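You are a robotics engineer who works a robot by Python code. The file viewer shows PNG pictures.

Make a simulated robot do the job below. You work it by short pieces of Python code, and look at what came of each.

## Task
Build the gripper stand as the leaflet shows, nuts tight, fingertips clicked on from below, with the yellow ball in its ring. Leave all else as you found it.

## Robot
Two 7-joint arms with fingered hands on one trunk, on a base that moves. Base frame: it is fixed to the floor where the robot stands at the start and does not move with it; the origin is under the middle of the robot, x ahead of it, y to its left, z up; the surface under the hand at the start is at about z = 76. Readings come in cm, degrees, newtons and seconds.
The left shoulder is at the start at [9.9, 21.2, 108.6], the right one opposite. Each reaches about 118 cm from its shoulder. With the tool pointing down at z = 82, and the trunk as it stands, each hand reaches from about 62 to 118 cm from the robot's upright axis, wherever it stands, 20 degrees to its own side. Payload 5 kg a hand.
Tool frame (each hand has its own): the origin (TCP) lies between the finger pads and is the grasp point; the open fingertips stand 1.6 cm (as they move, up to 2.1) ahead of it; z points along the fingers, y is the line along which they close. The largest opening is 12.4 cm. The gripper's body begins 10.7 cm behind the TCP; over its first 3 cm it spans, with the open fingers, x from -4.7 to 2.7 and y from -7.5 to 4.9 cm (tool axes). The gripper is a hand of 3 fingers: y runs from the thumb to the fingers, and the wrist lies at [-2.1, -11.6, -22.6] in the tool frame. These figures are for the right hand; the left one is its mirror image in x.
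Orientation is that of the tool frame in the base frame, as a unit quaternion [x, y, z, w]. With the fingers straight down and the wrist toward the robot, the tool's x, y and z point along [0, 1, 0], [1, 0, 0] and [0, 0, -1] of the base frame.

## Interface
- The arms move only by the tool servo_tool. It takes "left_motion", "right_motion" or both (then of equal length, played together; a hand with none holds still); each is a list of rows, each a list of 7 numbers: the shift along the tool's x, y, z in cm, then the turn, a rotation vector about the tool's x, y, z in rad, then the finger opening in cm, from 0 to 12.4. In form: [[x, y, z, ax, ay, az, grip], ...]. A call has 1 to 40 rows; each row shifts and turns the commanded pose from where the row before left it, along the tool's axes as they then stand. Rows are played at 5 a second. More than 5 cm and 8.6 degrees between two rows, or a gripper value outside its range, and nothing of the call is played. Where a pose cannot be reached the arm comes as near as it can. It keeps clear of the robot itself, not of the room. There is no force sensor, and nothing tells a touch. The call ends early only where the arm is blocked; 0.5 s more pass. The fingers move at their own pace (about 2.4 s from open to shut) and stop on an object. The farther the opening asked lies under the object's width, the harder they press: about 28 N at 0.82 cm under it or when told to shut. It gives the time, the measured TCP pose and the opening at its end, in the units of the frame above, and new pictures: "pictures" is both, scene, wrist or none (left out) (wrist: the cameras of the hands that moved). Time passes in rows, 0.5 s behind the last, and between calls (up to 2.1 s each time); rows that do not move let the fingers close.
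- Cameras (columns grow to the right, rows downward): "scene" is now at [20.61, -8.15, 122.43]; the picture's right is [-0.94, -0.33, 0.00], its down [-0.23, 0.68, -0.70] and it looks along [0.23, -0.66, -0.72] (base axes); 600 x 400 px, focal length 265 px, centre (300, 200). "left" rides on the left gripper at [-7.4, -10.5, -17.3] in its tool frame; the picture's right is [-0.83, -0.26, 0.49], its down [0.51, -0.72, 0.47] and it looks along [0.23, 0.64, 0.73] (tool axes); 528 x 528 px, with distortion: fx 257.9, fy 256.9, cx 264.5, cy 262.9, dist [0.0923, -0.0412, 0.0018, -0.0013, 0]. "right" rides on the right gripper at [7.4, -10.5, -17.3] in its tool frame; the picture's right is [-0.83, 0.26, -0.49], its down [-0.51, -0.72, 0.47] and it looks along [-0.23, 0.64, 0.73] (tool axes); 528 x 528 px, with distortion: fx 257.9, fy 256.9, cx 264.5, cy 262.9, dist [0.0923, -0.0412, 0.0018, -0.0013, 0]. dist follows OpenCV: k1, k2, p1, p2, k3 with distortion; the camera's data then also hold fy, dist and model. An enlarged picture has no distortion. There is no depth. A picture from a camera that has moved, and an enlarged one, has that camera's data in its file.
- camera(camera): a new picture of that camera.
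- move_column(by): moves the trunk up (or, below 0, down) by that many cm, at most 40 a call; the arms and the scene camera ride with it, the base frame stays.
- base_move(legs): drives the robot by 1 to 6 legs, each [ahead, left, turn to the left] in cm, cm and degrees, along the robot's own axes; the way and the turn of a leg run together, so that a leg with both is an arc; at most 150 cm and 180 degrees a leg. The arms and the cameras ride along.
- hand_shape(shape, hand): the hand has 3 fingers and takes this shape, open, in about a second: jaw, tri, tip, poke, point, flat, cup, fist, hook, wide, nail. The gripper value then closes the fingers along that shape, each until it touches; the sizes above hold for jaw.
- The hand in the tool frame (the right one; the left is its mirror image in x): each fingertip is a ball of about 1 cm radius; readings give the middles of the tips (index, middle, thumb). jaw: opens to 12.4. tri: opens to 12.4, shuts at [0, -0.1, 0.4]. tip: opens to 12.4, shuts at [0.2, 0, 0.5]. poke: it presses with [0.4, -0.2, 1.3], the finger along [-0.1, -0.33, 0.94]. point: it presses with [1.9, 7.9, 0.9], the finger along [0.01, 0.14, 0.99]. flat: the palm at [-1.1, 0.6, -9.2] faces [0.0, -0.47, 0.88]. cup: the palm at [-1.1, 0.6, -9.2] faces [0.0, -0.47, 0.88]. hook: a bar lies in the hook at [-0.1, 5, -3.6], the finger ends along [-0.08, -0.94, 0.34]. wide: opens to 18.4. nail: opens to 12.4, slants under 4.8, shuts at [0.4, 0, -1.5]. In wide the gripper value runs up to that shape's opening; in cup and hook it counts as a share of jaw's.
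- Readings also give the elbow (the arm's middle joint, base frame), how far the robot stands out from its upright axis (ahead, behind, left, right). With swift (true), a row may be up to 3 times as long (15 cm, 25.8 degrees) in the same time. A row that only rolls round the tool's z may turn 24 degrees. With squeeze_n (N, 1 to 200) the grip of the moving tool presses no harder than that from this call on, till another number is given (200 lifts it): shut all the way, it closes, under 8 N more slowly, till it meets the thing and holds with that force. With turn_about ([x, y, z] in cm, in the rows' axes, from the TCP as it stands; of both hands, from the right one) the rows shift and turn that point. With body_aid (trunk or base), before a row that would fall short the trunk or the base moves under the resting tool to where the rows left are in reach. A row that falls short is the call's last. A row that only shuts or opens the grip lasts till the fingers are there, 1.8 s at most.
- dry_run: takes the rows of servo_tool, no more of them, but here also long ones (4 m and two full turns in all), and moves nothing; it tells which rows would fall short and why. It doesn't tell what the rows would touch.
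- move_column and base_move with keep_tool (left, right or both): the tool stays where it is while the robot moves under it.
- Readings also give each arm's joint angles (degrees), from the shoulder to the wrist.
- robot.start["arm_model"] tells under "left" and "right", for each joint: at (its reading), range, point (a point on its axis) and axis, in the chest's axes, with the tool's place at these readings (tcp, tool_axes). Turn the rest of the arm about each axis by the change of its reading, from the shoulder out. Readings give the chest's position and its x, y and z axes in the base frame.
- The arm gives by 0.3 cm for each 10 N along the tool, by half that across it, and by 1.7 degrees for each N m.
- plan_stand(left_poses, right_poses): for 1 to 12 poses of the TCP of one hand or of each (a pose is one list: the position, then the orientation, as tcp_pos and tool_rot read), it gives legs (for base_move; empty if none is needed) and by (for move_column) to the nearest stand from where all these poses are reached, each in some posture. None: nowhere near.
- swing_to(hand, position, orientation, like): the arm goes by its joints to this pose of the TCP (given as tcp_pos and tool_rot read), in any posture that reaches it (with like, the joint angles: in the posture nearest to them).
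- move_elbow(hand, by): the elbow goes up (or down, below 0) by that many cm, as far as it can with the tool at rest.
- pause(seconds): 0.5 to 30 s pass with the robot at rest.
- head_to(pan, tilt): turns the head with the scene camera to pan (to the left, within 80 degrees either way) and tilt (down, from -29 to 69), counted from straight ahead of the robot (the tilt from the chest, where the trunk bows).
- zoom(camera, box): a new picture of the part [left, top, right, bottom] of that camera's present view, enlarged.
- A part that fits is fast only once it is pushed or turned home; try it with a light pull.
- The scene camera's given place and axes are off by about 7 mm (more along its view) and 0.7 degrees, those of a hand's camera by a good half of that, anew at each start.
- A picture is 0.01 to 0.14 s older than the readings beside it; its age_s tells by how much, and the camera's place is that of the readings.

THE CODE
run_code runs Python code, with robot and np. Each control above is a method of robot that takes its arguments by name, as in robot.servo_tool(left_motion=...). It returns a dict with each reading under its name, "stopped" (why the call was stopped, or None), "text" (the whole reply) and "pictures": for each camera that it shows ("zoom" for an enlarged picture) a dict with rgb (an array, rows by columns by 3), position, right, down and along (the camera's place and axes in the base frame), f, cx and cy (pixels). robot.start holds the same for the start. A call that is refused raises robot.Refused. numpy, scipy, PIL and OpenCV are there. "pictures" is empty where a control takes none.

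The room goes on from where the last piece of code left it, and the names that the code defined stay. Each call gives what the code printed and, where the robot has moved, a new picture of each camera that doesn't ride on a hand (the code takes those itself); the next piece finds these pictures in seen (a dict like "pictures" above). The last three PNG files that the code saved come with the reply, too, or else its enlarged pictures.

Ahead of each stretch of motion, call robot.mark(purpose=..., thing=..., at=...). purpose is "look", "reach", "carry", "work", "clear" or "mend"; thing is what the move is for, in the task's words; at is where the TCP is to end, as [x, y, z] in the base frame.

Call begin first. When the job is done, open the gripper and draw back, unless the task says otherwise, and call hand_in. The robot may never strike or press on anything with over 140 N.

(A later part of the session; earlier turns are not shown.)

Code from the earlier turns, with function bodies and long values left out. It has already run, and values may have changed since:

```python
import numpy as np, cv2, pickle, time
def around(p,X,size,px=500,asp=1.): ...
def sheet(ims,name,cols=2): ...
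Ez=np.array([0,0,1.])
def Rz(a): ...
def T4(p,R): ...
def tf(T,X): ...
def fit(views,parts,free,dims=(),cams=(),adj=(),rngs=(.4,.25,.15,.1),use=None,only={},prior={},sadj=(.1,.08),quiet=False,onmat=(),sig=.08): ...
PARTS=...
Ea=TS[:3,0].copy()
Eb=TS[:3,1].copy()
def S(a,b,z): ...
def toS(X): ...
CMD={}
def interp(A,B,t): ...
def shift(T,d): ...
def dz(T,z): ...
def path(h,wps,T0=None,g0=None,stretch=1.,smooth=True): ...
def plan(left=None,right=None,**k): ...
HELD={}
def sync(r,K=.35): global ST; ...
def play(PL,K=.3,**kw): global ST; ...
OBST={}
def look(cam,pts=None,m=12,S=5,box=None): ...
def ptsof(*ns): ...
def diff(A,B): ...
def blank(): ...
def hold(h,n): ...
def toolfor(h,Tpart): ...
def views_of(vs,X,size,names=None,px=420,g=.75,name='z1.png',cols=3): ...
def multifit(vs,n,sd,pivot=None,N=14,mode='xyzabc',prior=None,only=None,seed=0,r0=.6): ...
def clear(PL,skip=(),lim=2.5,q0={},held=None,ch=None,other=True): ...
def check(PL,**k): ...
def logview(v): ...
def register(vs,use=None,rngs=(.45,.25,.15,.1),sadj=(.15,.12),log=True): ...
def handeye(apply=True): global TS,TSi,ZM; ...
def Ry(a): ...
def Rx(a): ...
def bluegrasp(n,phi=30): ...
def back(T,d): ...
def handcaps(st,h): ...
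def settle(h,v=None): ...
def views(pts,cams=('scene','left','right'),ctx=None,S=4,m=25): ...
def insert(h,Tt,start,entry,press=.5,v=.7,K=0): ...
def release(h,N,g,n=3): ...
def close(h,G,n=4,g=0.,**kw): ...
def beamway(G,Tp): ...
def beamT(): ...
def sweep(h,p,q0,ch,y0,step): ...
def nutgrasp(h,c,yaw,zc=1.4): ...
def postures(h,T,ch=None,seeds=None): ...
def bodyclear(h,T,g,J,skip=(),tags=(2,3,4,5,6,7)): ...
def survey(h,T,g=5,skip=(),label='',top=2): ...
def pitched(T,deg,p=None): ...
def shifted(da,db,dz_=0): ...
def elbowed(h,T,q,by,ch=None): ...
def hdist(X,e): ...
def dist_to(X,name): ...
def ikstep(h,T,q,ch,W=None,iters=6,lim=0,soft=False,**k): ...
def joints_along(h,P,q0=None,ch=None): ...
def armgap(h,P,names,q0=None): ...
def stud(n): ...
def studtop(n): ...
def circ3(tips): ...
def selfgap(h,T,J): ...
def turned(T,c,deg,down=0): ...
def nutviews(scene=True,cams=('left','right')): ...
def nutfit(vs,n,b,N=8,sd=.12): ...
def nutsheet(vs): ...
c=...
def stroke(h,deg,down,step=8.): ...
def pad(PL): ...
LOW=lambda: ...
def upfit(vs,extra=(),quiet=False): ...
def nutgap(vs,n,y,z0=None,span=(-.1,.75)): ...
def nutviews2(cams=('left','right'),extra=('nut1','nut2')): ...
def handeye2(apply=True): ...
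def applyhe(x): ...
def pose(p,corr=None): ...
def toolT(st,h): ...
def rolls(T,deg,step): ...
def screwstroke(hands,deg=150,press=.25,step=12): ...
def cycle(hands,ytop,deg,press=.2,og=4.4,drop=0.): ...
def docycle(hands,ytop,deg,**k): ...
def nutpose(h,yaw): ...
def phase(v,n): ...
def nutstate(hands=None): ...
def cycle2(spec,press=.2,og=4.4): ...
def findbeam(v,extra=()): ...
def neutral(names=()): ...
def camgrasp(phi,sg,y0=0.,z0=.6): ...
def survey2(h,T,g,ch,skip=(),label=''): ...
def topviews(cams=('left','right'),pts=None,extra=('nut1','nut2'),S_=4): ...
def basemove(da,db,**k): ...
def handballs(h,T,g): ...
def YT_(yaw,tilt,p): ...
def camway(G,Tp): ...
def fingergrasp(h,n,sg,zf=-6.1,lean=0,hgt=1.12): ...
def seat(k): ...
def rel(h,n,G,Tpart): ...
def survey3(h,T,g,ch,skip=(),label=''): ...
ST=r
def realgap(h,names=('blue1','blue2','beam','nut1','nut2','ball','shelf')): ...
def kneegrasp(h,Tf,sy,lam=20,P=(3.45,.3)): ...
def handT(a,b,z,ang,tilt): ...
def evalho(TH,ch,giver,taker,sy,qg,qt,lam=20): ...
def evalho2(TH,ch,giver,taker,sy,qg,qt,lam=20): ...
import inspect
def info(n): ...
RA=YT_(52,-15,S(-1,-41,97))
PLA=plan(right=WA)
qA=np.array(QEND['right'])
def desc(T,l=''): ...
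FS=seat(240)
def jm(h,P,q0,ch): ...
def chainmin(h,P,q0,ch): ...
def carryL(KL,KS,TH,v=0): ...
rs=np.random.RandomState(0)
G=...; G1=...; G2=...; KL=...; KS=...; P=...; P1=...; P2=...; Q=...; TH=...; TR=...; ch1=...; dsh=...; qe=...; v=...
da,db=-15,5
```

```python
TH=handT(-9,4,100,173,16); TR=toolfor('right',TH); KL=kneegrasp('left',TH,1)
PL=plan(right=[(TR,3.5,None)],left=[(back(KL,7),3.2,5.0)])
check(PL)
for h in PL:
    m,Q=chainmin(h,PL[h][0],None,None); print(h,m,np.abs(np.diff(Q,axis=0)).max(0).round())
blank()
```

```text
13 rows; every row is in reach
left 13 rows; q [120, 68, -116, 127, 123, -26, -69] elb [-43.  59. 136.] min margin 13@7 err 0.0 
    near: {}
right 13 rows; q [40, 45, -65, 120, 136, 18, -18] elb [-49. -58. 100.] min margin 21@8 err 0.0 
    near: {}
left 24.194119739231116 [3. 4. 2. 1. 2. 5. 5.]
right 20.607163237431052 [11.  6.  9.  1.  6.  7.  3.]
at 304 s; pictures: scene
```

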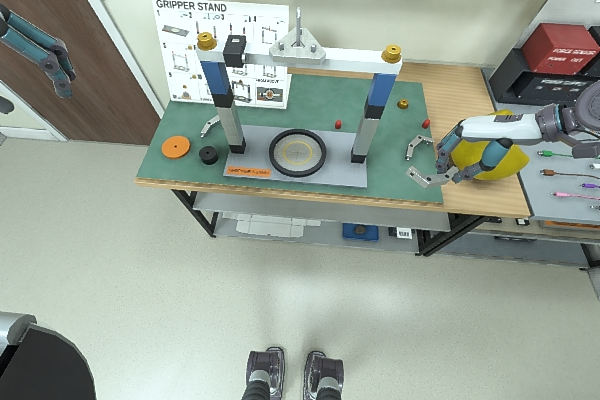

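```python
robot.mark(purpose='carry',thing='second finger to my left hand',at=TR[:3,3].tolist())
play(PL)
r=robot.head_to(pan=2,tilt=50); sync(r)
vs=views(ptsof('fing2'),S=4,m=30)
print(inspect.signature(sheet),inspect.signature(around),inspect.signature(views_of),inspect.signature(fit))
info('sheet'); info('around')
```

```text
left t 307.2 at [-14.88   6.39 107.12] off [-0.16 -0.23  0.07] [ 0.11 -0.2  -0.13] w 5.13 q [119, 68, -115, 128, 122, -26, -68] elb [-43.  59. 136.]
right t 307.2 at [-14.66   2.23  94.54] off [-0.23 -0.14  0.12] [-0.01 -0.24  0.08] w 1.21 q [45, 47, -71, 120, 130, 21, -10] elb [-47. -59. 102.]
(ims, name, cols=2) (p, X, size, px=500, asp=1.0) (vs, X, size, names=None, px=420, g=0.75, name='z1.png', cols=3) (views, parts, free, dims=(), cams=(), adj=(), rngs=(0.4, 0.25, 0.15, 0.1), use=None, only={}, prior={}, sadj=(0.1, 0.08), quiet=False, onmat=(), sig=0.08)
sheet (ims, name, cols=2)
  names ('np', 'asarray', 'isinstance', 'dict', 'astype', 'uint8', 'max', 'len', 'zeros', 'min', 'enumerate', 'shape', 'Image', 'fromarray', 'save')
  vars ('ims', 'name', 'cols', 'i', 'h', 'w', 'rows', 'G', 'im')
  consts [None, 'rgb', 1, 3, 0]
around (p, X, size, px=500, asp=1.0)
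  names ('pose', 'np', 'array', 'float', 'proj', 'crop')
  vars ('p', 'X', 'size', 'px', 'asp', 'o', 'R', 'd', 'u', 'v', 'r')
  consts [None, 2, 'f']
at 308 s; pictures: scene, 1660_zoom.png, 1661_zoom.png, 1662_zoom.png
```

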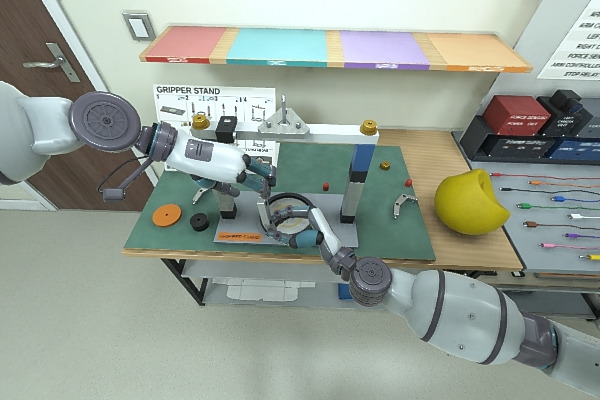

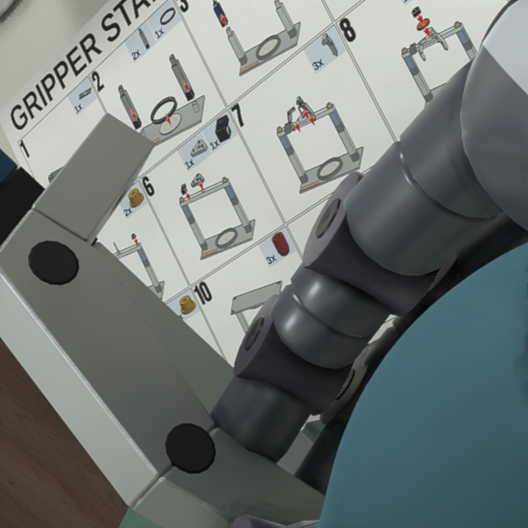

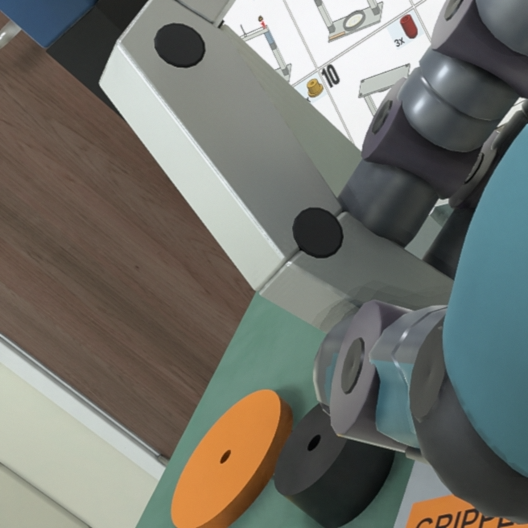

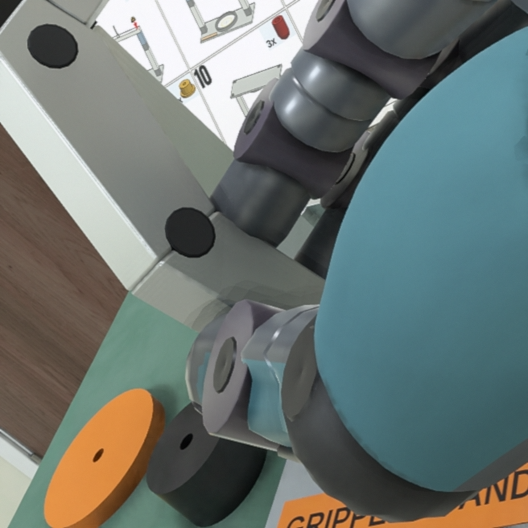

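```python
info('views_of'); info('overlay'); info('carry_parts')
vs=views(ptsof('fing2'),ctx=ptsof('ring','blue1','blue2'),S=4,m=25)
register(vs,use=LOW())
diff(PARTS['fing2'][1],TH)
T0=PARTS['fing2'][1].copy()
o=multifit(vs,'fing2',(0.3,0.3,0.3,3,3,3),N=8)
views_of(vs,tf(PARTS['fing2'][1],np.array([3,0,-3.])),9,names=['fing2'],px=520)
```

```text
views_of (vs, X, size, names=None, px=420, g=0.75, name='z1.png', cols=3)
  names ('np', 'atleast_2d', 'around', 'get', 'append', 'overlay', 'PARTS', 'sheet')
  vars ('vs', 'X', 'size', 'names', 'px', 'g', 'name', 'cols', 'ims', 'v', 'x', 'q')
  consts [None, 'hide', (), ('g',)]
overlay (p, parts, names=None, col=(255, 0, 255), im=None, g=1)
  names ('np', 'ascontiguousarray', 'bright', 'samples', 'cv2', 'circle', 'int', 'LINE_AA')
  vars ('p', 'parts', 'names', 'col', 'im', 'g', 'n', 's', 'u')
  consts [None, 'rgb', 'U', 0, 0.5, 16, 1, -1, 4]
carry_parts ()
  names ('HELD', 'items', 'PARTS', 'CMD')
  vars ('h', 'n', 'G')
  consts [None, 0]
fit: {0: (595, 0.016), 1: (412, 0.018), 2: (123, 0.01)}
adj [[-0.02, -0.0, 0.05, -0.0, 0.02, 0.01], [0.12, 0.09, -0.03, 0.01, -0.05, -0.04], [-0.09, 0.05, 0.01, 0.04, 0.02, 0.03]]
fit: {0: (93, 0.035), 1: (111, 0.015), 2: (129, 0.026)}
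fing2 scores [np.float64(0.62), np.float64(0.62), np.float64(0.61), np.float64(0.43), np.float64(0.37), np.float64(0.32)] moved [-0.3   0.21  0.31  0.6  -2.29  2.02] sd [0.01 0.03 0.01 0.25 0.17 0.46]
at 308 s; pictures: z1.png
```

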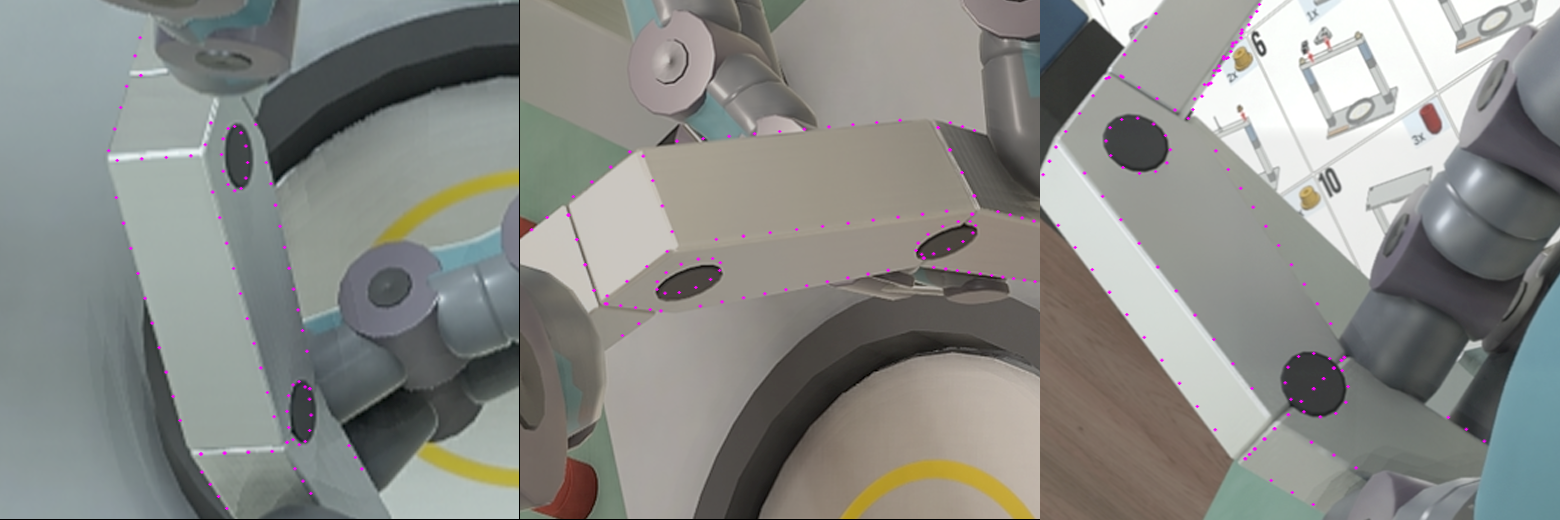

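```python
hold('right','fing2')
TF=PARTS['fing2'][1].copy()
KL=kneegrasp('left',TF,1)
PL=plan(left=[(back(KL,3),2.0,4.5),(KL,1.2,3.6)])
clear(PL,skip=('fing2',))
robot.mark(purpose='reach',thing='second finger, from my right hand',at=KL[:3,3].tolist())
play(PL)
close('left',KL,n=4)
vs=views(ptsof('fing2'),ctx=ptsof('ring'),S=4,m=25)
register(vs,use=LOW())
o=multifit(vs,'fing2',(0.2,0.2,0.2,2,2,2),N=6)
views_of(vs,tf(PARTS['fing2'][1],np.array([3,0,-2.])),11,names=['fing2'],px=520)
```

```text
left 7 rows; q [116, 63, -120, 125, 114, -17, -65] elb [-40.  57. 135.] min margin 16@1 err 0.0 
    near: {'otherarm': (3.3, 6)}
left t 310.0 at [-12.9    4.56 100.78] off [ 0.09 -0.01 -0.15] [-0.06  0.11  0.08] w 3.63 q [117, 63, -120, 126, 114, -16, -64] elb [-39.  57. 135.]
left t 312.3 at [-12.89   4.69 100.88] off [ 0.09  0.13 -0.05] [-0.07  0.01  0.21] w 1.38 q [117, 63, -120, 126, 114, -17, -65] elb [-40.  57. 135.]
[[-0.76, 1.51, 0.57], [1.53, 1.47, 0.46], [0.0, -1.7, 0.31]]
fit: {0: (182, 0.019), 1: (325, 0.017), 2: (124, 0.008)}
adj [[0.0, 0.0, -0.03, -0.01, 0.0, -0.01], [0.03, -0.09, -0.01, -0.1, 0.07, -0.04], [-0.08, 0.06, -0.0, 0.05, 0.02, 0.03]]
fit: {0: (63, 0.047), 1: (94, 0.014), 2: (81, 0.027)}
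fing2 scores [np.float64(0.61), np.float64(0.61), np.float64(0.61), np.float64(0.61), np.float64(0.58), np.float64(0.29)] moved [ 0.03  0.18 -0.08 -1.11  0.29  0.39] sd [0.02 0.04 0.02 0.28 0.23 0.54]
at 312 s; pictures: scene, z1.png
```

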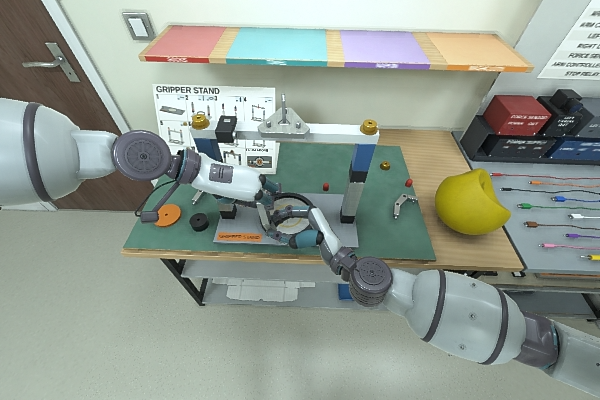

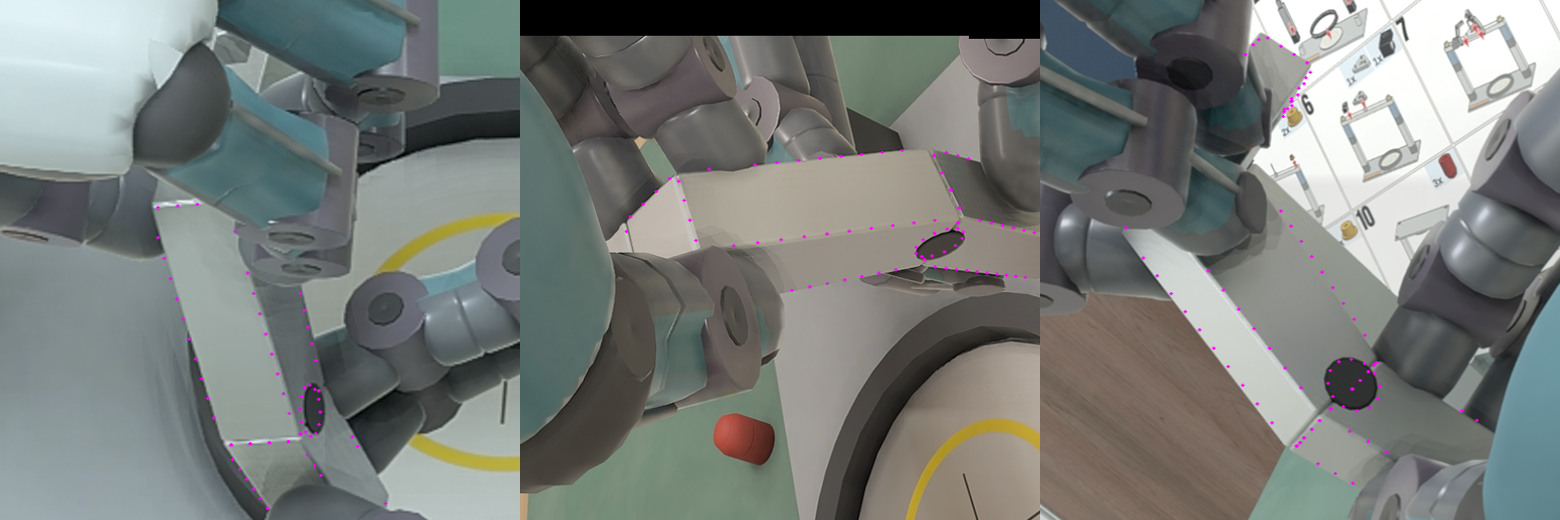

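```python
G3=fingergrasp('right','fing3',1); desc(G3,'G3'); desc(PARTS['fing3'][1],'f3')
F1=seat(120); S3=F1@np.linalg.inv(PARTS['fing3'][1])@G3; desc(S3,'S3')
for da,db in [(0,0),(6,-6),(10,-10),(6,0),(10,0)]:
    ch=shifted(da,db); print(da,db)
    survey3('right',G3,4,ch,skip=('fing3',),label='G3')
    survey3('right',S3,0,ch,skip=('fing3',),label='S3')
G1=fingergrasp('left','fing1',-1); desc(G1,'G1'); desc(PARTS['fing1'][1],'f1')
blank()
```

```text
G3 p [  4.5 -36.1  78.8] x [-0.97  0.25  0.  ] y [0.25 0.97 0.  ] z [ 0.  0. -1.]
f3 p [  9.  -43.1  78.1] x [0.25 0.97 0.  ] y [0. 0. 1.] z [ 0.97 -0.25  0.  ]
S3 p [ -5.4   7.7 108. ] x [-0. -0. -1.] y [-0.5   0.86 -0.  ] z [ 0.86  0.5  -0.  ]
0 0
   right G3 [((2.2, 'ball', 5), 46, 0, [-39.0, -58.0, 106.0], [56, 44, -43, 74, 89, -69, -66])]
   right S3 [((2.5, 'fing2', 2), 23, 7, [-36.0, -54.0, 105.0], [61, 39, -67, 121, 31, -10, -66])]
6 -6
   right G3 [((2.2, 'ball', 5), 49, 1, [-37.0, -65.0, 104.0], [50, 46, -42, 89, 84, -66, -56])]
   right S3 [((2.5, 'fing2', 2), 18, 6, [-32.0, -55.0, 99.0], [54, 31, -64, 125, 20, -20, -63])]
10 -10
   right G3 [((2.2, 'ball', 5), 47, 2, [-33.0, -71.0, 107.0], [53, 51, -53, 97, 85, -57, -48])]
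   right S3 [((2.5, 'fing2', 2), 16, 6, [-29.0, -54.0, 96.0], [50, 26, -65, 127, 13, -26, -61])]
6 0
   right G3 [((2.2, 'ball', 5), 47, 0, [-38.0, -61.0, 106.0], [49, 49, -39, 86, 88, -67, -62])]
   right S3 [((2.5, 'fing2', 2), 15, 7, [-34.0, -54.0, 102.0], [53, 40, -62, 128, 27, -15, -67])]
10 0
   right G3 [((2.2, 'ball', 5), 49, 1, [-38.0, -63.0, 106.0], [43, 52, -36, 92, 87, -66, -60])]
   right S3 [((2.5, 'fing2', 2), 11, 6, [-33.0, -54.0, 100.0], [47, 39, -60, 133, 24, -19, -67])]
G1 p [ 7.3 31.4 78.8] x [ 0.97 -0.22  0.  ] y [-0.22 -0.97  0.  ] z [ 0.  0. -1.]
f1 p [12.1 24.7 78.1] x [0.22 0.97 0.  ] y [0. 0. 1.] z [ 0.97 -0.22  0.  ]
at 312 s; pictures: none, as the robot has not moved
```

```python
TR=CMD['right'].copy()
HELD.pop('right'); hold('left','fing2')
P=[TR]*3; Gs=[2.5,3.8,4.4]
P2,G2=path('right',[(back(TR,2.5),1.3,4.6),(back(TR,7),2.5,4.6)],T0=TR,g0=4.4)
PL={'right':(P+list(P2),Gs+list(G2))}
clear(PL,skip=('fing2',))
robot.mark(purpose='clear',thing='second finger, left in my left hand',at=back(TR,7)[:3,3].tolist())
play(PL)
vs=views(ptsof('fing2'),ctx=ptsof('ring'),S=4,m=25)
register(vs,use=LOW())
o=multifit(vs,'fing2',(0.2,0.2,0.2,2,2,2),N=6)
hold('left','fing2'); print(HELD)
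views_of(vs,tf(PARTS['fing2'][1],np.array([3,0,-3.])),13,names=['fing2'],px=520)
```

```text
right 9 rows; q [39, 54, -63, 123, 124, 16, -2] elb [-51. -63. 105.] min margin 21@8 err 0.0 
    near: {'otherarm': (3.5, 0)}
right t 316.0 at [-15.1   -4.36  95.69] off [ 0.22  0.16 -0.13] [-0.2   0.15 -0.07] w 4.63 q [39, 54, -63, 123, 124, 16, -2] elb [-51. -63. 105.]
fit: {0: (251, 0.016), 1: (334, 0.016), 2: (197, 0.019)}
adj [[-0.02, 0.01, 0.0, -0.0, 0.0, -0.02], [0.12, -0.03, -0.05, -0.05, 0.02, -0.02], [-0.06, -0.05, 0.01, -0.03, -0.02, 0.0]]
fit: {0: (95, 0.021), 1: (100, 0.017), 2: (107, 0.03)}
fing2 scores [np.float64(0.63), np.float64(0.62), np.float64(0.62), np.float64(0.62), np.float64(0.61), np.float64(0.21)] moved [-0.04  0.09  0.03  0.5   0.1   0.57] sd [0.02 0.04 0.02 0.21 0.21 0.52]
{'left': ('fing2', array([[-0.94,  0.02,  0.34,  3.11],
       [ 0.02,  1.  , -0.01, -0.4 ],
       [-0.34, -0.  , -0.94,  1.88],
       [ 0.  ,  0.  ,  0.  ,  1.  ]]))}
at 316 s; pictures: scene, z1.png
```

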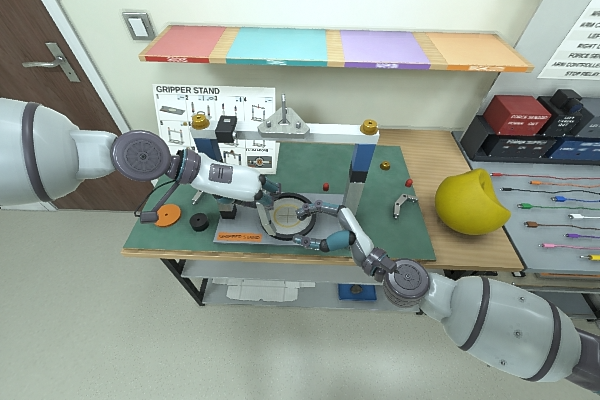

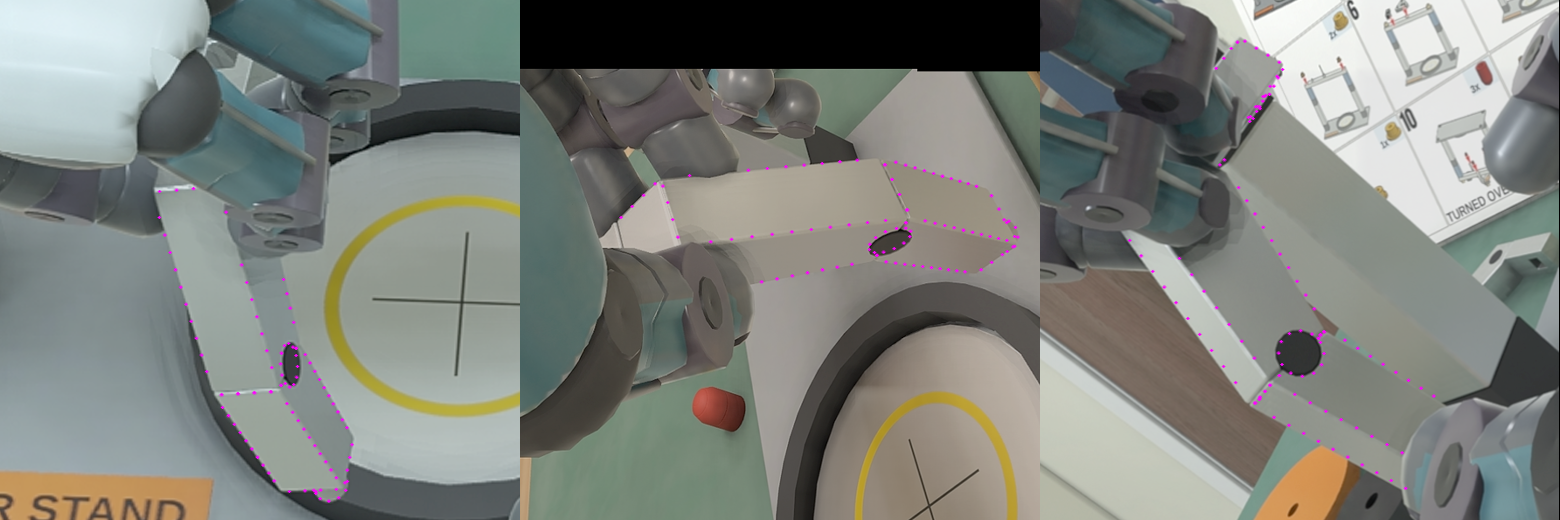

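```python
FS=seat(240); KS=toolfor('left',FS); KL=CMD['left'].copy(); TF=PARTS['fing2'][1].copy()
TF0=T4(TF[:3,3],Rz(np.degrees(np.arctan2(TF[1,0],TF[0,0])))); K0=toolfor('left',TF0)
up=interp(K0,KS,0.12); up[:3,3]=KL[:3,3]+9*Ez-0.5*Ea
mid=interp(K0,KS,0.55); mid[:3,3]=S(-12.5,-2,116.5)
hv=interp(K0,KS,0.92); hv[:3,3]=KS[:3,3]+4.5*Ez-3.5*Ea
WL=[(up,2.5,None),(mid,3,None),(hv,2.5,None),(dz(KS,2.3),1.5,None)]
RH=dz(G3,12)
rm=interp(CMD['right'],RH,0.6); rm[:3,3]=S(-12,-27,99)
WR=[(back(CMD['right'],4),2.5,None),(rm,3.5,None),(RH,3,5.0)]
PL=plan(left=WL,right=WR)
check(PL,skip=('fing2',))
for h in PL:
    m,Q=chainmin(h,PL[h][0],None,None); print(h,m,np.abs(np.diff(Q,axis=0)).max(0).round(),Q[:,5].round())
blank()
```

```text
19 rows; every row is in reach
left 19 rows; q [144, 25, -122, 119, 68, -59, 64] elb [-27.  33. 157.] min margin 10@7 err 0.0 
    near: {'otherarm': (4.5, 0), 'hub': (2.2, 8, 0), 'hub/held': (0.8, 15, 9), 'beam/held': (1.4, 15, 9)}
right 19 rows; q [62, 48, -42, 83, 91, -75, -57] elb [-39. -61. 110.] min margin 20@1 err 0.0 
    near: {'otherarm': (4.5, 0)}
left 11.106785600581787 [ 9.  4.  6.  3.  8.  6. 16.] [-16. -16. -17. -21. -24. -28. -33. -39. -45. -49. -54. -57. -59. -59. -59. -59. -59. -59. -59.]
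right 36.43671085963446 [ 4.  2.  9.  4.  5. 11.  6.] [ 15.  13.   8.  -1. -12. -20. -27. -33. -39. -45. -50. -55. -60. -64. -68. -71. -73. -75. -75.]
at 316 s; pictures: scene
```

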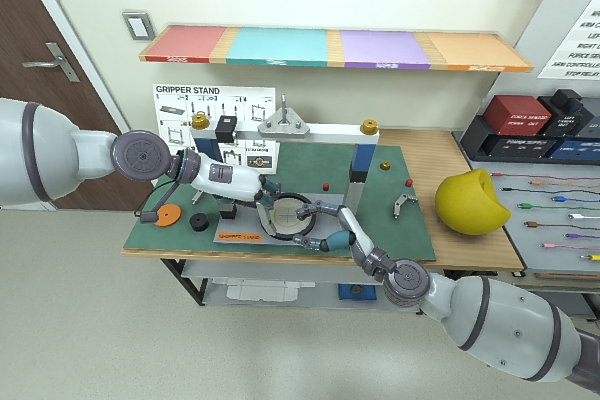

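```python
robot.mark(purpose='carry',thing='second finger to its peg on the hub',at=dz(KS,2.3)[:3,3].tolist())
play(PL)
def hubviews(n,cams=('scene','left'),N=6):
    vs=views(np.vstack([ptsof(n),ptsof('hub')]),cams=cams,ctx=ptsof('beam','ring'),S=4,m=20)
    register(vs,use=LOW())
    upfit(vs,extra=('nut1','nut2'))
    multifit(vs,n,(0.2,0.2,0.2,2,2,2),N=N)
    return vs
vs=hubviews('fing2')
print('rel to seat',diff(seat(240),PARTS['fing2'][1]))
views_of(vs,tf(PARTS['fing2'][1],np.array([2,0,-3.])),15,names=['fing2','hub','beam'],px=700,cols=2)
```

```text
left t 320.3 at [ -3.42  -6.33 117.25] off [-0.04  0.13  0.16] [-0.13  0.01 -0.26] w 1.38 q [135, 29, -112, 119, 65, -67, 60] elb [-25.  36. 152.]
right t 320.3 at [  4.45 -36.25  90.72] off [-0.05 -0.16 -0.07] [0.11 0.11 0.09] w 4.97 q [62, 49, -43, 82, 92, -74, -58] elb [-38. -61. 111.]
fit: {0: (771, 0.019), 1: (676, 0.017)}
adj [[0.0, -0.02, 0.04, 0.0, 0.03, 0.01], [0.07, -0.02, -0.04, -0.02, 0.0, 0.01]]
beam moved [-0.01 -0.   -0.    0.01 -0.    0.06] now [ -0.05  -0.01 110.25]
fit: {0: (130, 0.016), 1: (100, 0.021)}
fing2 scores [np.float64(0.73), np.float64(0.73), np.float64(0.73), np.float64(0.73), np.float64(0.73), np.float64(0.42)] moved [ 0.29  0.01  0.12 -0.31 -0.25 -1.09] sd [0.06 0.03 0.05 0.2  0.4  0.47]
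rel to seat [ 0.29  0.05  2.47 -0.35 -0.24 -1.22]
at 320 s; pictures: scene, z1.png
```

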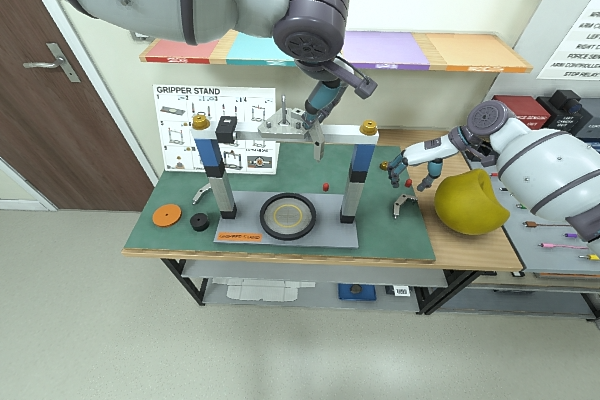

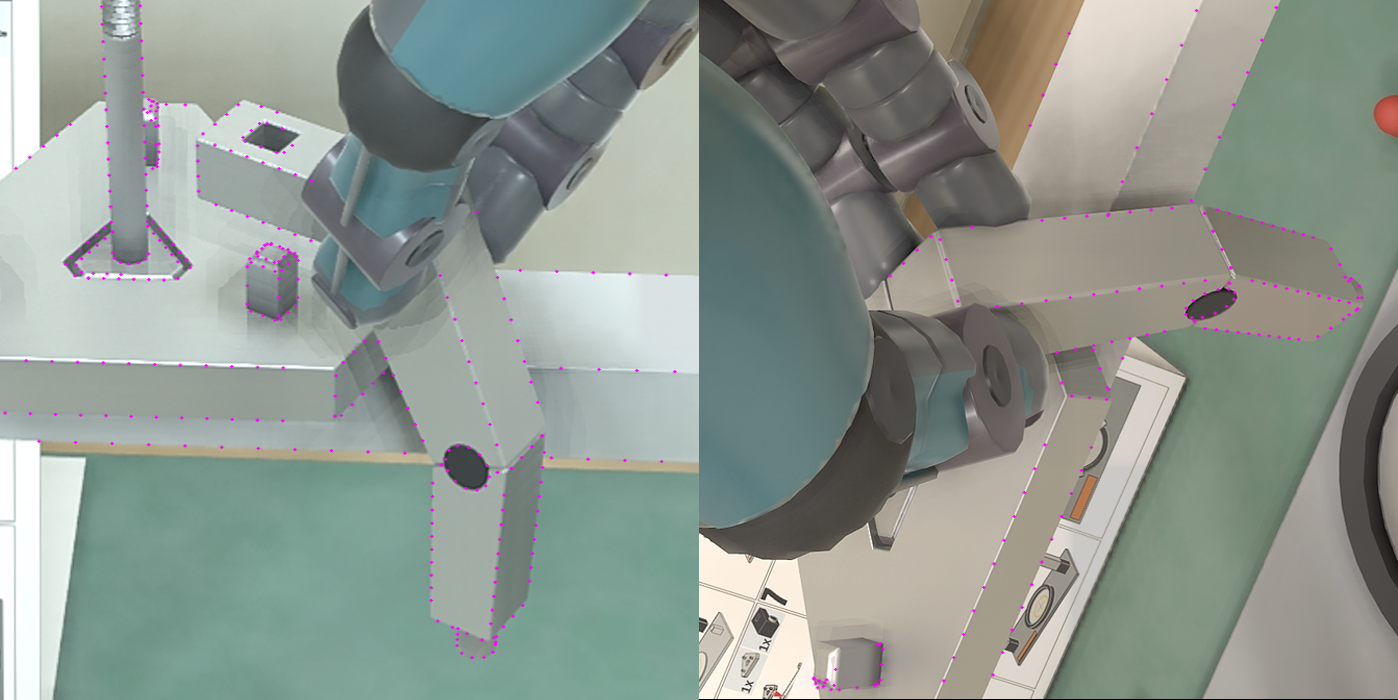

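```python
FS=seat(240)
PL=insert('left',FS,2.0,1.33,press=0.2)
print([np.round(diff(FS,T@HELD['left'][1]),2).tolist() for T in PL['left'][0]])
clear(PL,skip=('fing2',))
robot.mark(purpose='work',thing='second finger onto its peg',at=toolfor('left',FS)[:3,3].tolist())
play(PL,K=0)
vs=hubviews('fing2')
print('rel to seat',diff(seat(240),PARTS['fing2'][1]))
views_of(vs,tf(PARTS['fing2'][1],np.array([2,0,-3.])),15,names=['fing2','hub','beam'],px=700,cols=2)
```

```text
[[0.25, 0.04, 2.41, -0.31, -0.21, -1.07], [0.15, 0.03, 2.24, -0.18, -0.12, -0.61], [0.04, 0.01, 1.99, -0.04, -0.03, -0.15], [0.01, 0.0, 1.73, -0.0, 0.0, -0.0], [0.01, 0.0, 1.47, -0.0, 0.0, -0.0], [0.0, 0.0, 1.2, -0.0, 0.0, -0.0], [0.0, 0.0, 0.88, -0.0, 0.0, -0.0], [0.0, 0.0, 0.48, -0.0, 0.0, -0.0], [0.0, 0.0, 0.12, -0.0, 0.0, -0.0], [-0.0, -0.0, -0.12, -0.0, 0.0, -0.0], [-0.0, -0.0, -0.2, -0.0, 0.0, -0.0]]
left 11 rows; q [133, 28, -113, 119, 62, -68, 63] elb [-24.  35. 151.] min margin 25@10 err 0.0 
    near: {'beam/held': (0.7, 9, 9), 'hub/held': (-0.2, 10, 9), 'beam': (-0.1, 10, 0)}
left t 322.7 at [ -3.39  -6.45 114.81] off [0.22 0.06 0.36] [ 0.02 -0.45  0.01] w 1.41 q [134, 28, -113, 119, 63, -68, 63] elb [-24.  35. 151.]
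fit: {0: (776, 0.018), 1: (694, 0.017)}
adj [[-0.01, -0.01, 0.06, -0.0, 0.03, 0.01], [0.02, -0.03, 0.1, 0.01, -0.06, 0.04]]
beam moved [-0.02 -0.   -0.01  0.    0.01  0.03] now [ -0.06  -0.01 110.24]
fit: {0: (128, 0.015), 1: (99, 0.02)}
fing2 scores [np.float64(0.74), np.float64(0.74), np.float64(0.73), np.float64(0.73), np.float64(0.73), np.float64(0.26)] moved [ 0.05  0.01  0.46  1.35 -2.49  1.85] sd [0.06 0.03 0.05 0.2  0.37 0.49]
rel to seat [ 0.07  0.01  0.27  1.35 -2.5   1.82]
at 323 s; pictures: scene, z1.png
```

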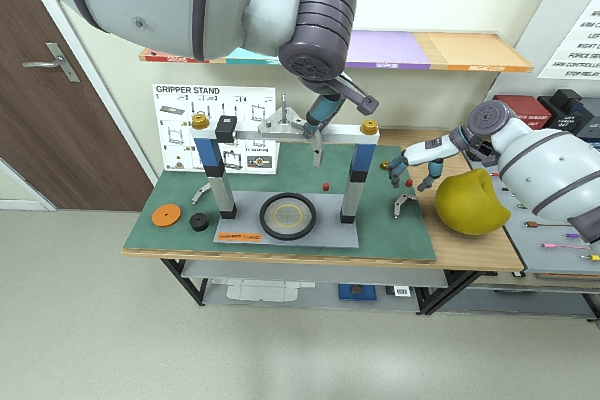

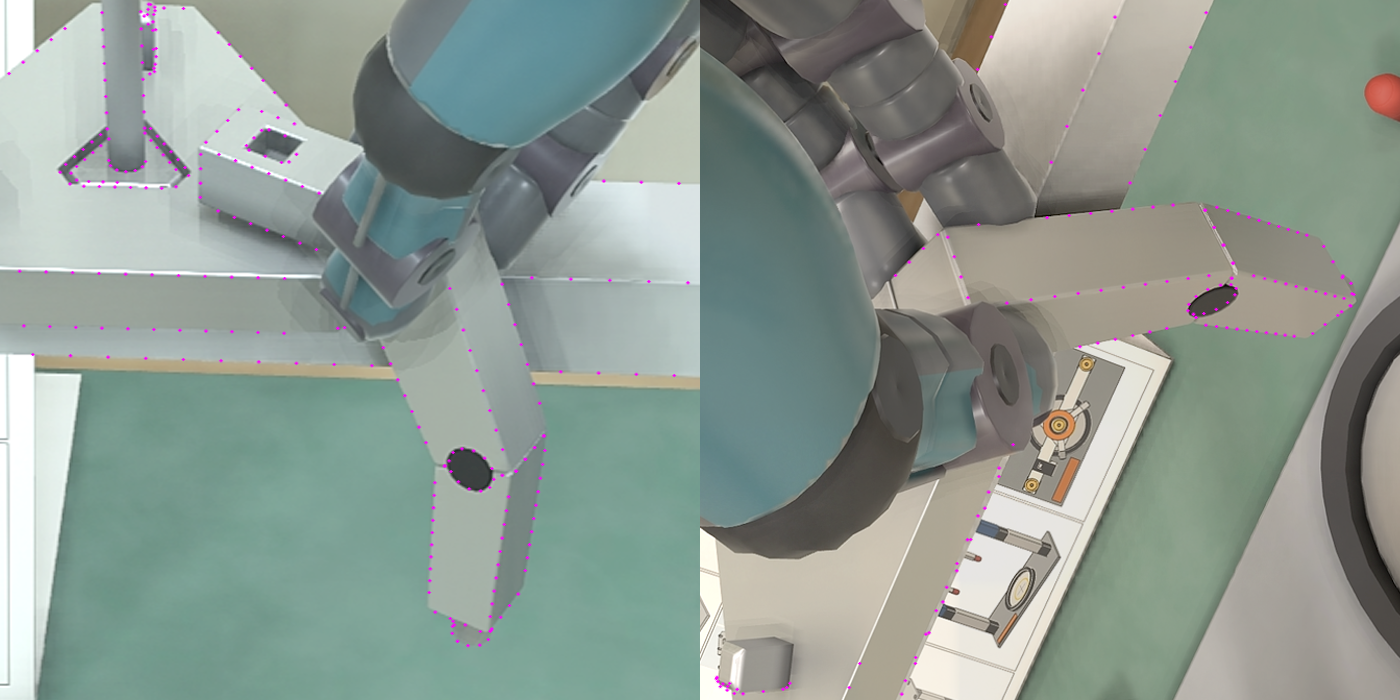

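```python
Tm=toolT(ST,'left'); print(diff(CMD['left'],Tm))
HELD['left']=('fing2',np.linalg.inv(Tm)@PARTS['fing2'][1])
FS=seat(240)
A=toolfor('left',dz(FS,0.15)@T4((0,0,0),Ry(-0.7))); B=toolfor('left',dz(FS,-0.15)@T4((0,0,0),Ry(-1.0)))
P=[interp(CMD['left'],A,0.5),A,interp(A,B,0.5),B,B]
print([np.round(diff(CMD['left'],T),2).tolist() for T in P])
play({'left':(P,[0]*5)},K=0)
vs=hubviews('fing2')
print('rel to seat',diff(seat(240),PARTS['fing2'][1]))
views_of(vs,tf(PARTS['fing2'][1],np.array([1,0,0.])),8,names=['fing2','hub','beam'],px=700,cols=2)
```

```text
[ 0.22  0.06  0.36  0.02 -0.45  0.01]
[[0.04, 0.06, 0.21, -0.98, 1.2, -0.91], [0.07, 0.12, 0.43, -1.95, 2.39, -1.81], [0.08, 0.12, 0.29, -2.08, 2.47, -1.82], [0.08, 0.13, 0.15, -2.22, 2.54, -1.82], [0.08, 0.13, 0.15, -2.22, 2.54, -1.82]]
left t 323.7 at [ -3.44  -6.37 114.99] off [0.09 0.02 0.39] [ 0.13 -0.32 -0.02] w 1.41 q [134, 30, -112, 118, 66, -65, 59] elb [-25.  37. 150.]
fit: {0: (771, 0.018), 1: (669, 0.017)}
adj [[0.0, -0.01, 0.06, -0.0, 0.04, 0.01], [0.1, -0.07, -0.06, 0.01, 0.01, 0.05]]
beam moved [ 0.03  0.    0.   -0.02  0.13 -0.01] now [ -0.03  -0.01 110.24]
fit: {0: (127, 0.018), 1: (99, 0.025)}
fing2 scores [np.float64(0.72), np.float64(0.72), np.float64(0.72), np.float64(0.72), np.float64(0.71), np.float64(0.71)] moved [ 0.06  0.01  0.37 -0.13 -0.21 -0.47] sd [0.06 0.03 0.05 0.21 0.41 0.5 ]
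rel to seat [ 0.02  0.    0.21 -0.98  0.16 -0.46]
at 324 s; pictures: scene, z1.png
```

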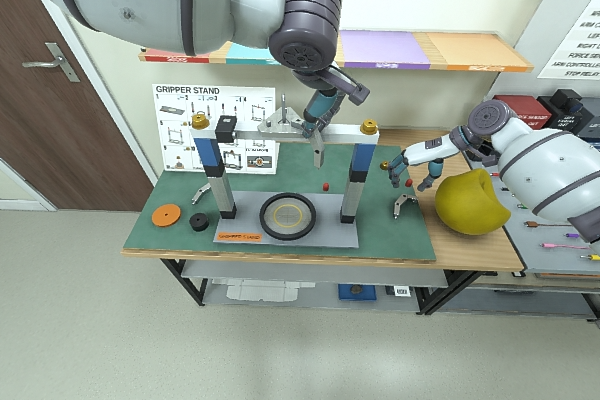

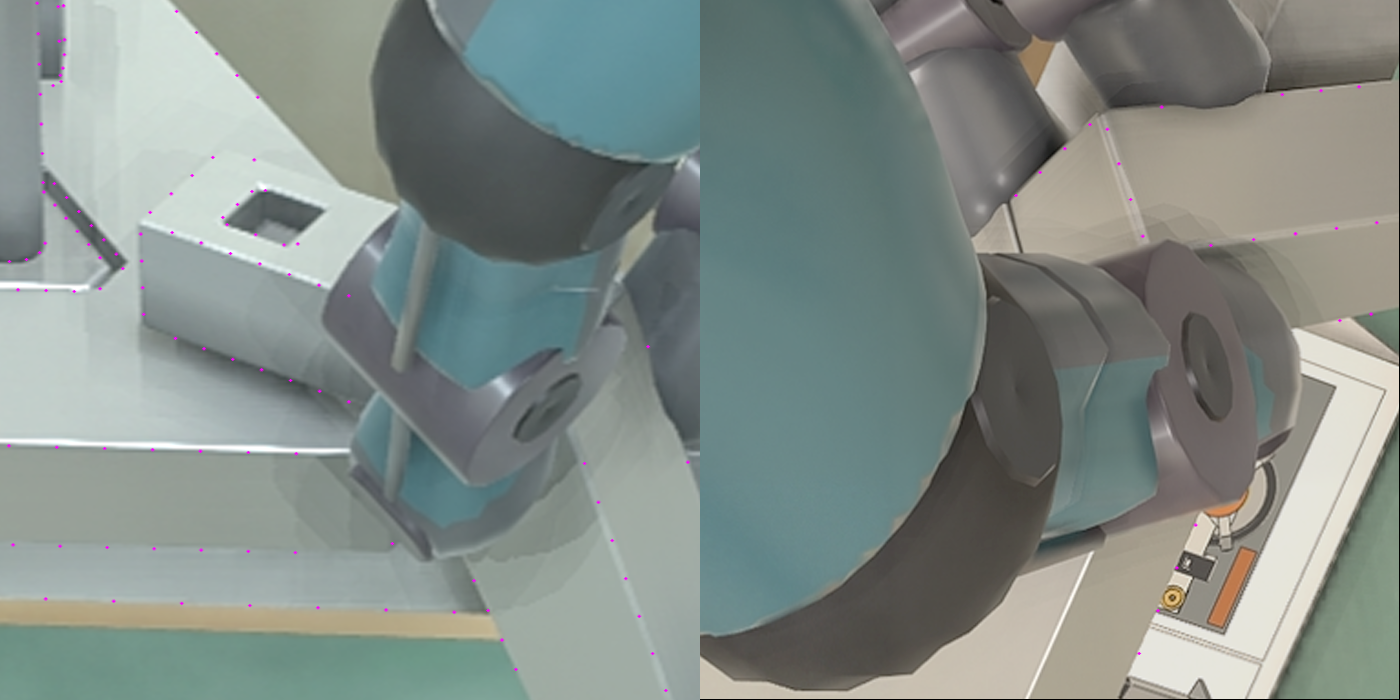

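```python
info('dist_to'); 
fn=[k for k,v in globals().items() if callable(v) and hasattr(v,'__code__') and ('hand' in k.lower() or 'body' in k.lower())]; print(fn)
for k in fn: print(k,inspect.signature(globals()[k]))
Tm=toolT(ST,'left'); Fi=np.linalg.inv(seat(240))
tips=tf(Tm,np.array(ST['left_fingertips'])); print(tf(Fi,tips).round(2)); print(np.array([toS(t) for t in tips]).round(2))
print([ (n,dist_to(n,tips).round(2)) for n in ('hub','beam','fing2')])
c=tf(PARTS['fing2'][1],np.array([0.5,0,0.3]))
v=look('scene',np.array([c+2*Ez+2*Eb,c-2*Ez-2*Eb]),m=4,S=6)
sheet([around(v,c,5,px=900),around(vs[1],tf(PARTS['fing2'][1],np.array([2.5,1,0.3])),7,px=900)],'z1.png')
```

```text
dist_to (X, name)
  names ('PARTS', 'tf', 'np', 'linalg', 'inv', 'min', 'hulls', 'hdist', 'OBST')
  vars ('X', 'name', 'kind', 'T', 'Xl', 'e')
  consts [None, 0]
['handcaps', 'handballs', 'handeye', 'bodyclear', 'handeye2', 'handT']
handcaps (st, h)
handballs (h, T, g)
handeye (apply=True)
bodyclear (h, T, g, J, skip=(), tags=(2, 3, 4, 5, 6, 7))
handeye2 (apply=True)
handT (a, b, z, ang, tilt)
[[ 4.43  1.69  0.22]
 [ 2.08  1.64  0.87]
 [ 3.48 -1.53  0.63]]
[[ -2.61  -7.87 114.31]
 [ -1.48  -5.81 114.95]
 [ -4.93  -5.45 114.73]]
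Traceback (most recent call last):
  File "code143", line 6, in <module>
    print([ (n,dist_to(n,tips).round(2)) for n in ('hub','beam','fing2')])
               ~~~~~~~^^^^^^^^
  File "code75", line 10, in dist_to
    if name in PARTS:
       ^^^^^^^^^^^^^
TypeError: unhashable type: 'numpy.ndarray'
at 324 s; pictures: none, as the robot has not moved
```

```python
print([ (n,dist_to(tips,n).round(2)) for n in ('hub','beam','fing2')])
X=handballs('left',Tm,1.4); print(type(X),[np.shape(x) for x in X])
Xb,rb=X[0],X[1]
for n in ('hub','beam'):
    d=dist_to(Xb,n)-rb; j=np.argsort(d)[:3]; print(n,d[j].round(2),tf(np.linalg.inv(Tm),Xb[j]).round(2),rb[j])
c=tf(PARTS['fing2'][1],np.array([0.5,0,0.3]))
v=look('scene',np.array([c+2*Ez+2*Eb,c-2*Ez-2*Eb]),m=4,S=6)
vr=look('right',box=[0,0,528,528],S=1)
sheet([around(v,c,5,px=900),around(vs[1],tf(PARTS['fing2'][1],np.array([2.5,1,0.3])),7,px=900)],'z1.png')
```

```text
[('hub', array([2.12, 0.87, 1.18])), ('beam', array([1.79, 2.26, 3.71])), ('fing2', array([0.85, 0.79, 0.66]))]
<class 'tuple'> [(58, 3), (58,), (58,)]
hub [-0.17  0.01  0.24] [[ 1.6   1.7   0.5 ]
 [ 0.   -1.7   0.4 ]
 [ 0.   -1.96 -0.34]] [1.02 1.05 1.05]
beam [0.59 1.09 1.21] [[-0.85  1.7   0.5 ]
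 [-0.88  2.04 -0.11]
 [ 1.6   1.7   0.5 ]] [1.02 1.02 1.02]
at 324 s; pictures: z1.png
```

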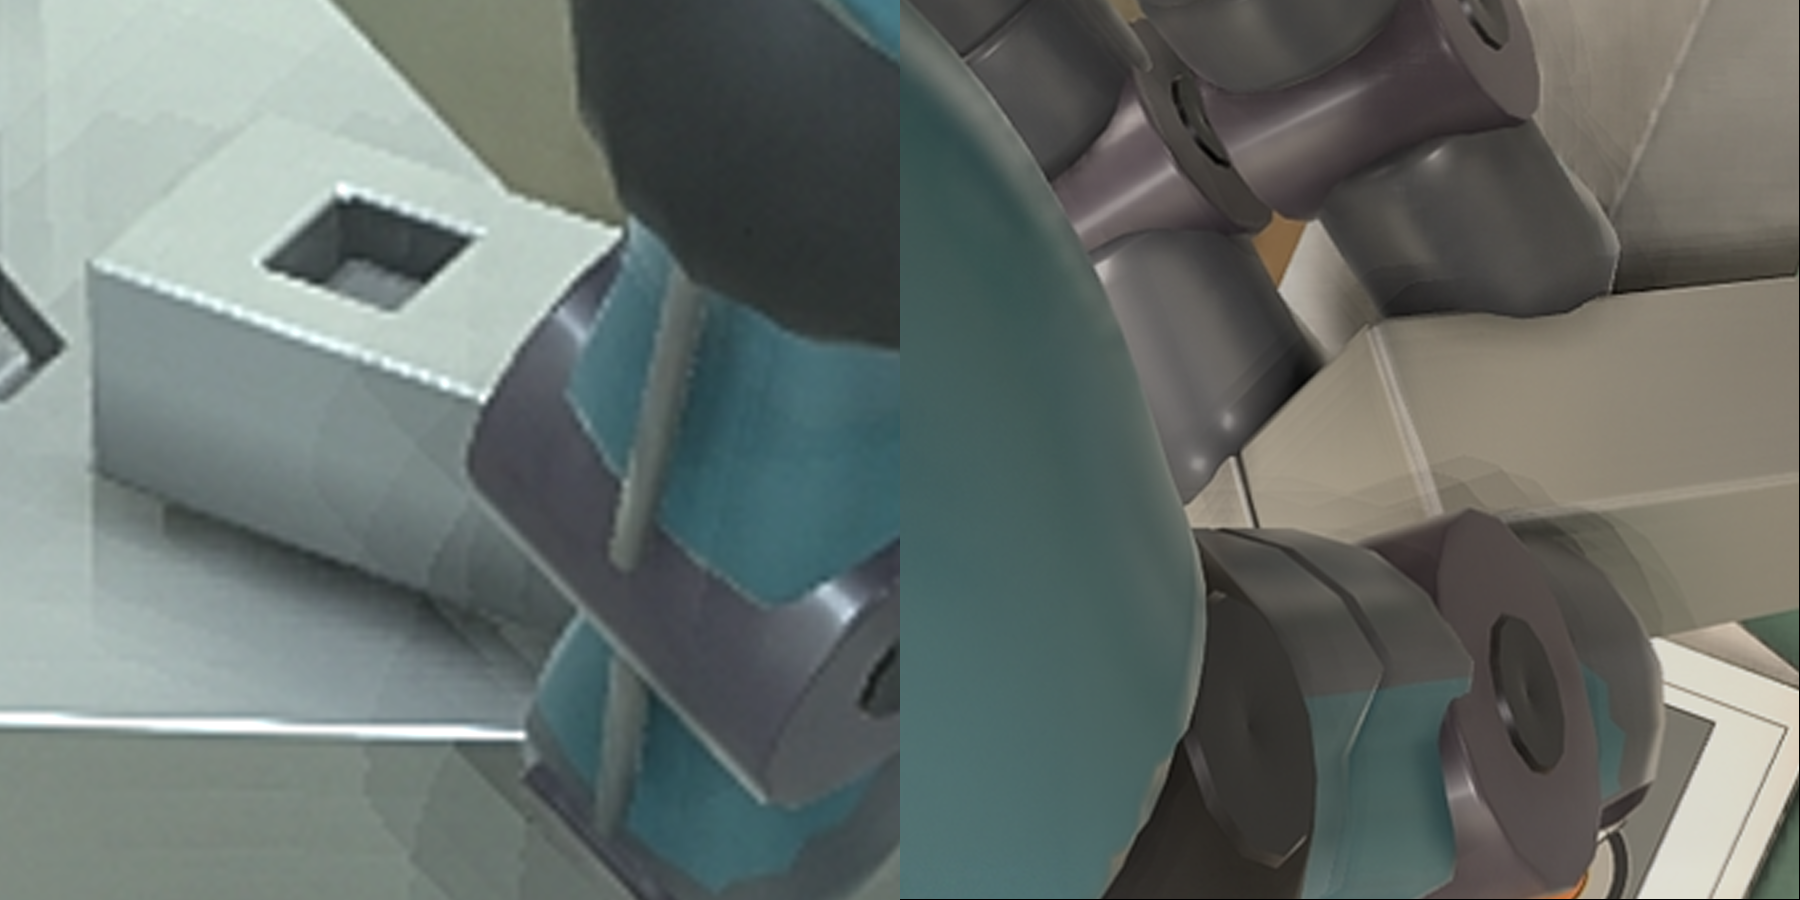

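```python
Tm=toolT(ST,'left'); C=CMD['left'].copy()
A=dz(C,0.36)
HELD.pop('left')
P=[dz(C,0.2),A,dz(A,0.05),dz(A,0.15),dz(A,0.3)]; Gs=[0,1.6,2.4,3.0,3.4]
P2,G2=path('left',[(back(A,2.5),1.2,3.6),(back(A,6),2.0,4.0)],T0=P[-1],g0=3.4)
PL={'left':(P+list(P2),Gs+list(G2))}
clear(PL,skip=('fing2',))
robot.mark(purpose='clear',thing='second finger on its peg',at=back(A,6)[:3,3].tolist())
play(PL)
vs=hubviews('fing2')
print('rel to seat',diff(seat(240),PARTS['fing2'][1]))
views_of(vs,tf(PARTS['fing2'][1],np.array([1,0,0.])),9,names=['fing2','hub','beam'],px=700,cols=2)
```

```text
left 11 rows; q [138, 29, -109, 117, 72, -67, 57] elb [-26.  36. 153.] min margin 26@0 err 0.0 
    near: {'beam': (0.1, 0, 0), 'hub': (-0.2, 1, 0)}
left t 326.8 at [ -4.07  -7.91 120.76] off [0.19 0.06 0.06] [ 0.02  0.05 -0.13] w 4.08 q [137, 29, -109, 117, 72, -67, 56] elb [-26.  36. 154.]
fit: {0: (776, 0.018), 1: (718, 0.015)}
adj [[-0.02, -0.01, 0.04, 0.0, 0.02, 0.01], [0.06, -0.09, 0.03, 0.05, -0.01, -0.0]]
beam moved [ 0.01 -0.    0.    0.02  0.04  0.02] now [ -0.02  -0.01 110.25]
fit: {0: (184, 0.019), 1: (116, 0.019)}
fing2 scores [np.float64(0.71), np.float64(0.71), np.float64(0.71), np.float64(0.71), np.float64(0.32), np.float64(0.15)] moved [-0.04  0.06 -0.01  4.48 -2.85  0.32] sd [0.04 0.02 0.03 0.16 0.24 0.45]
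rel to seat [-0.03  0.07  0.21  3.49 -2.7  -0.18]
at 327 s; pictures: scene, z1.png
```

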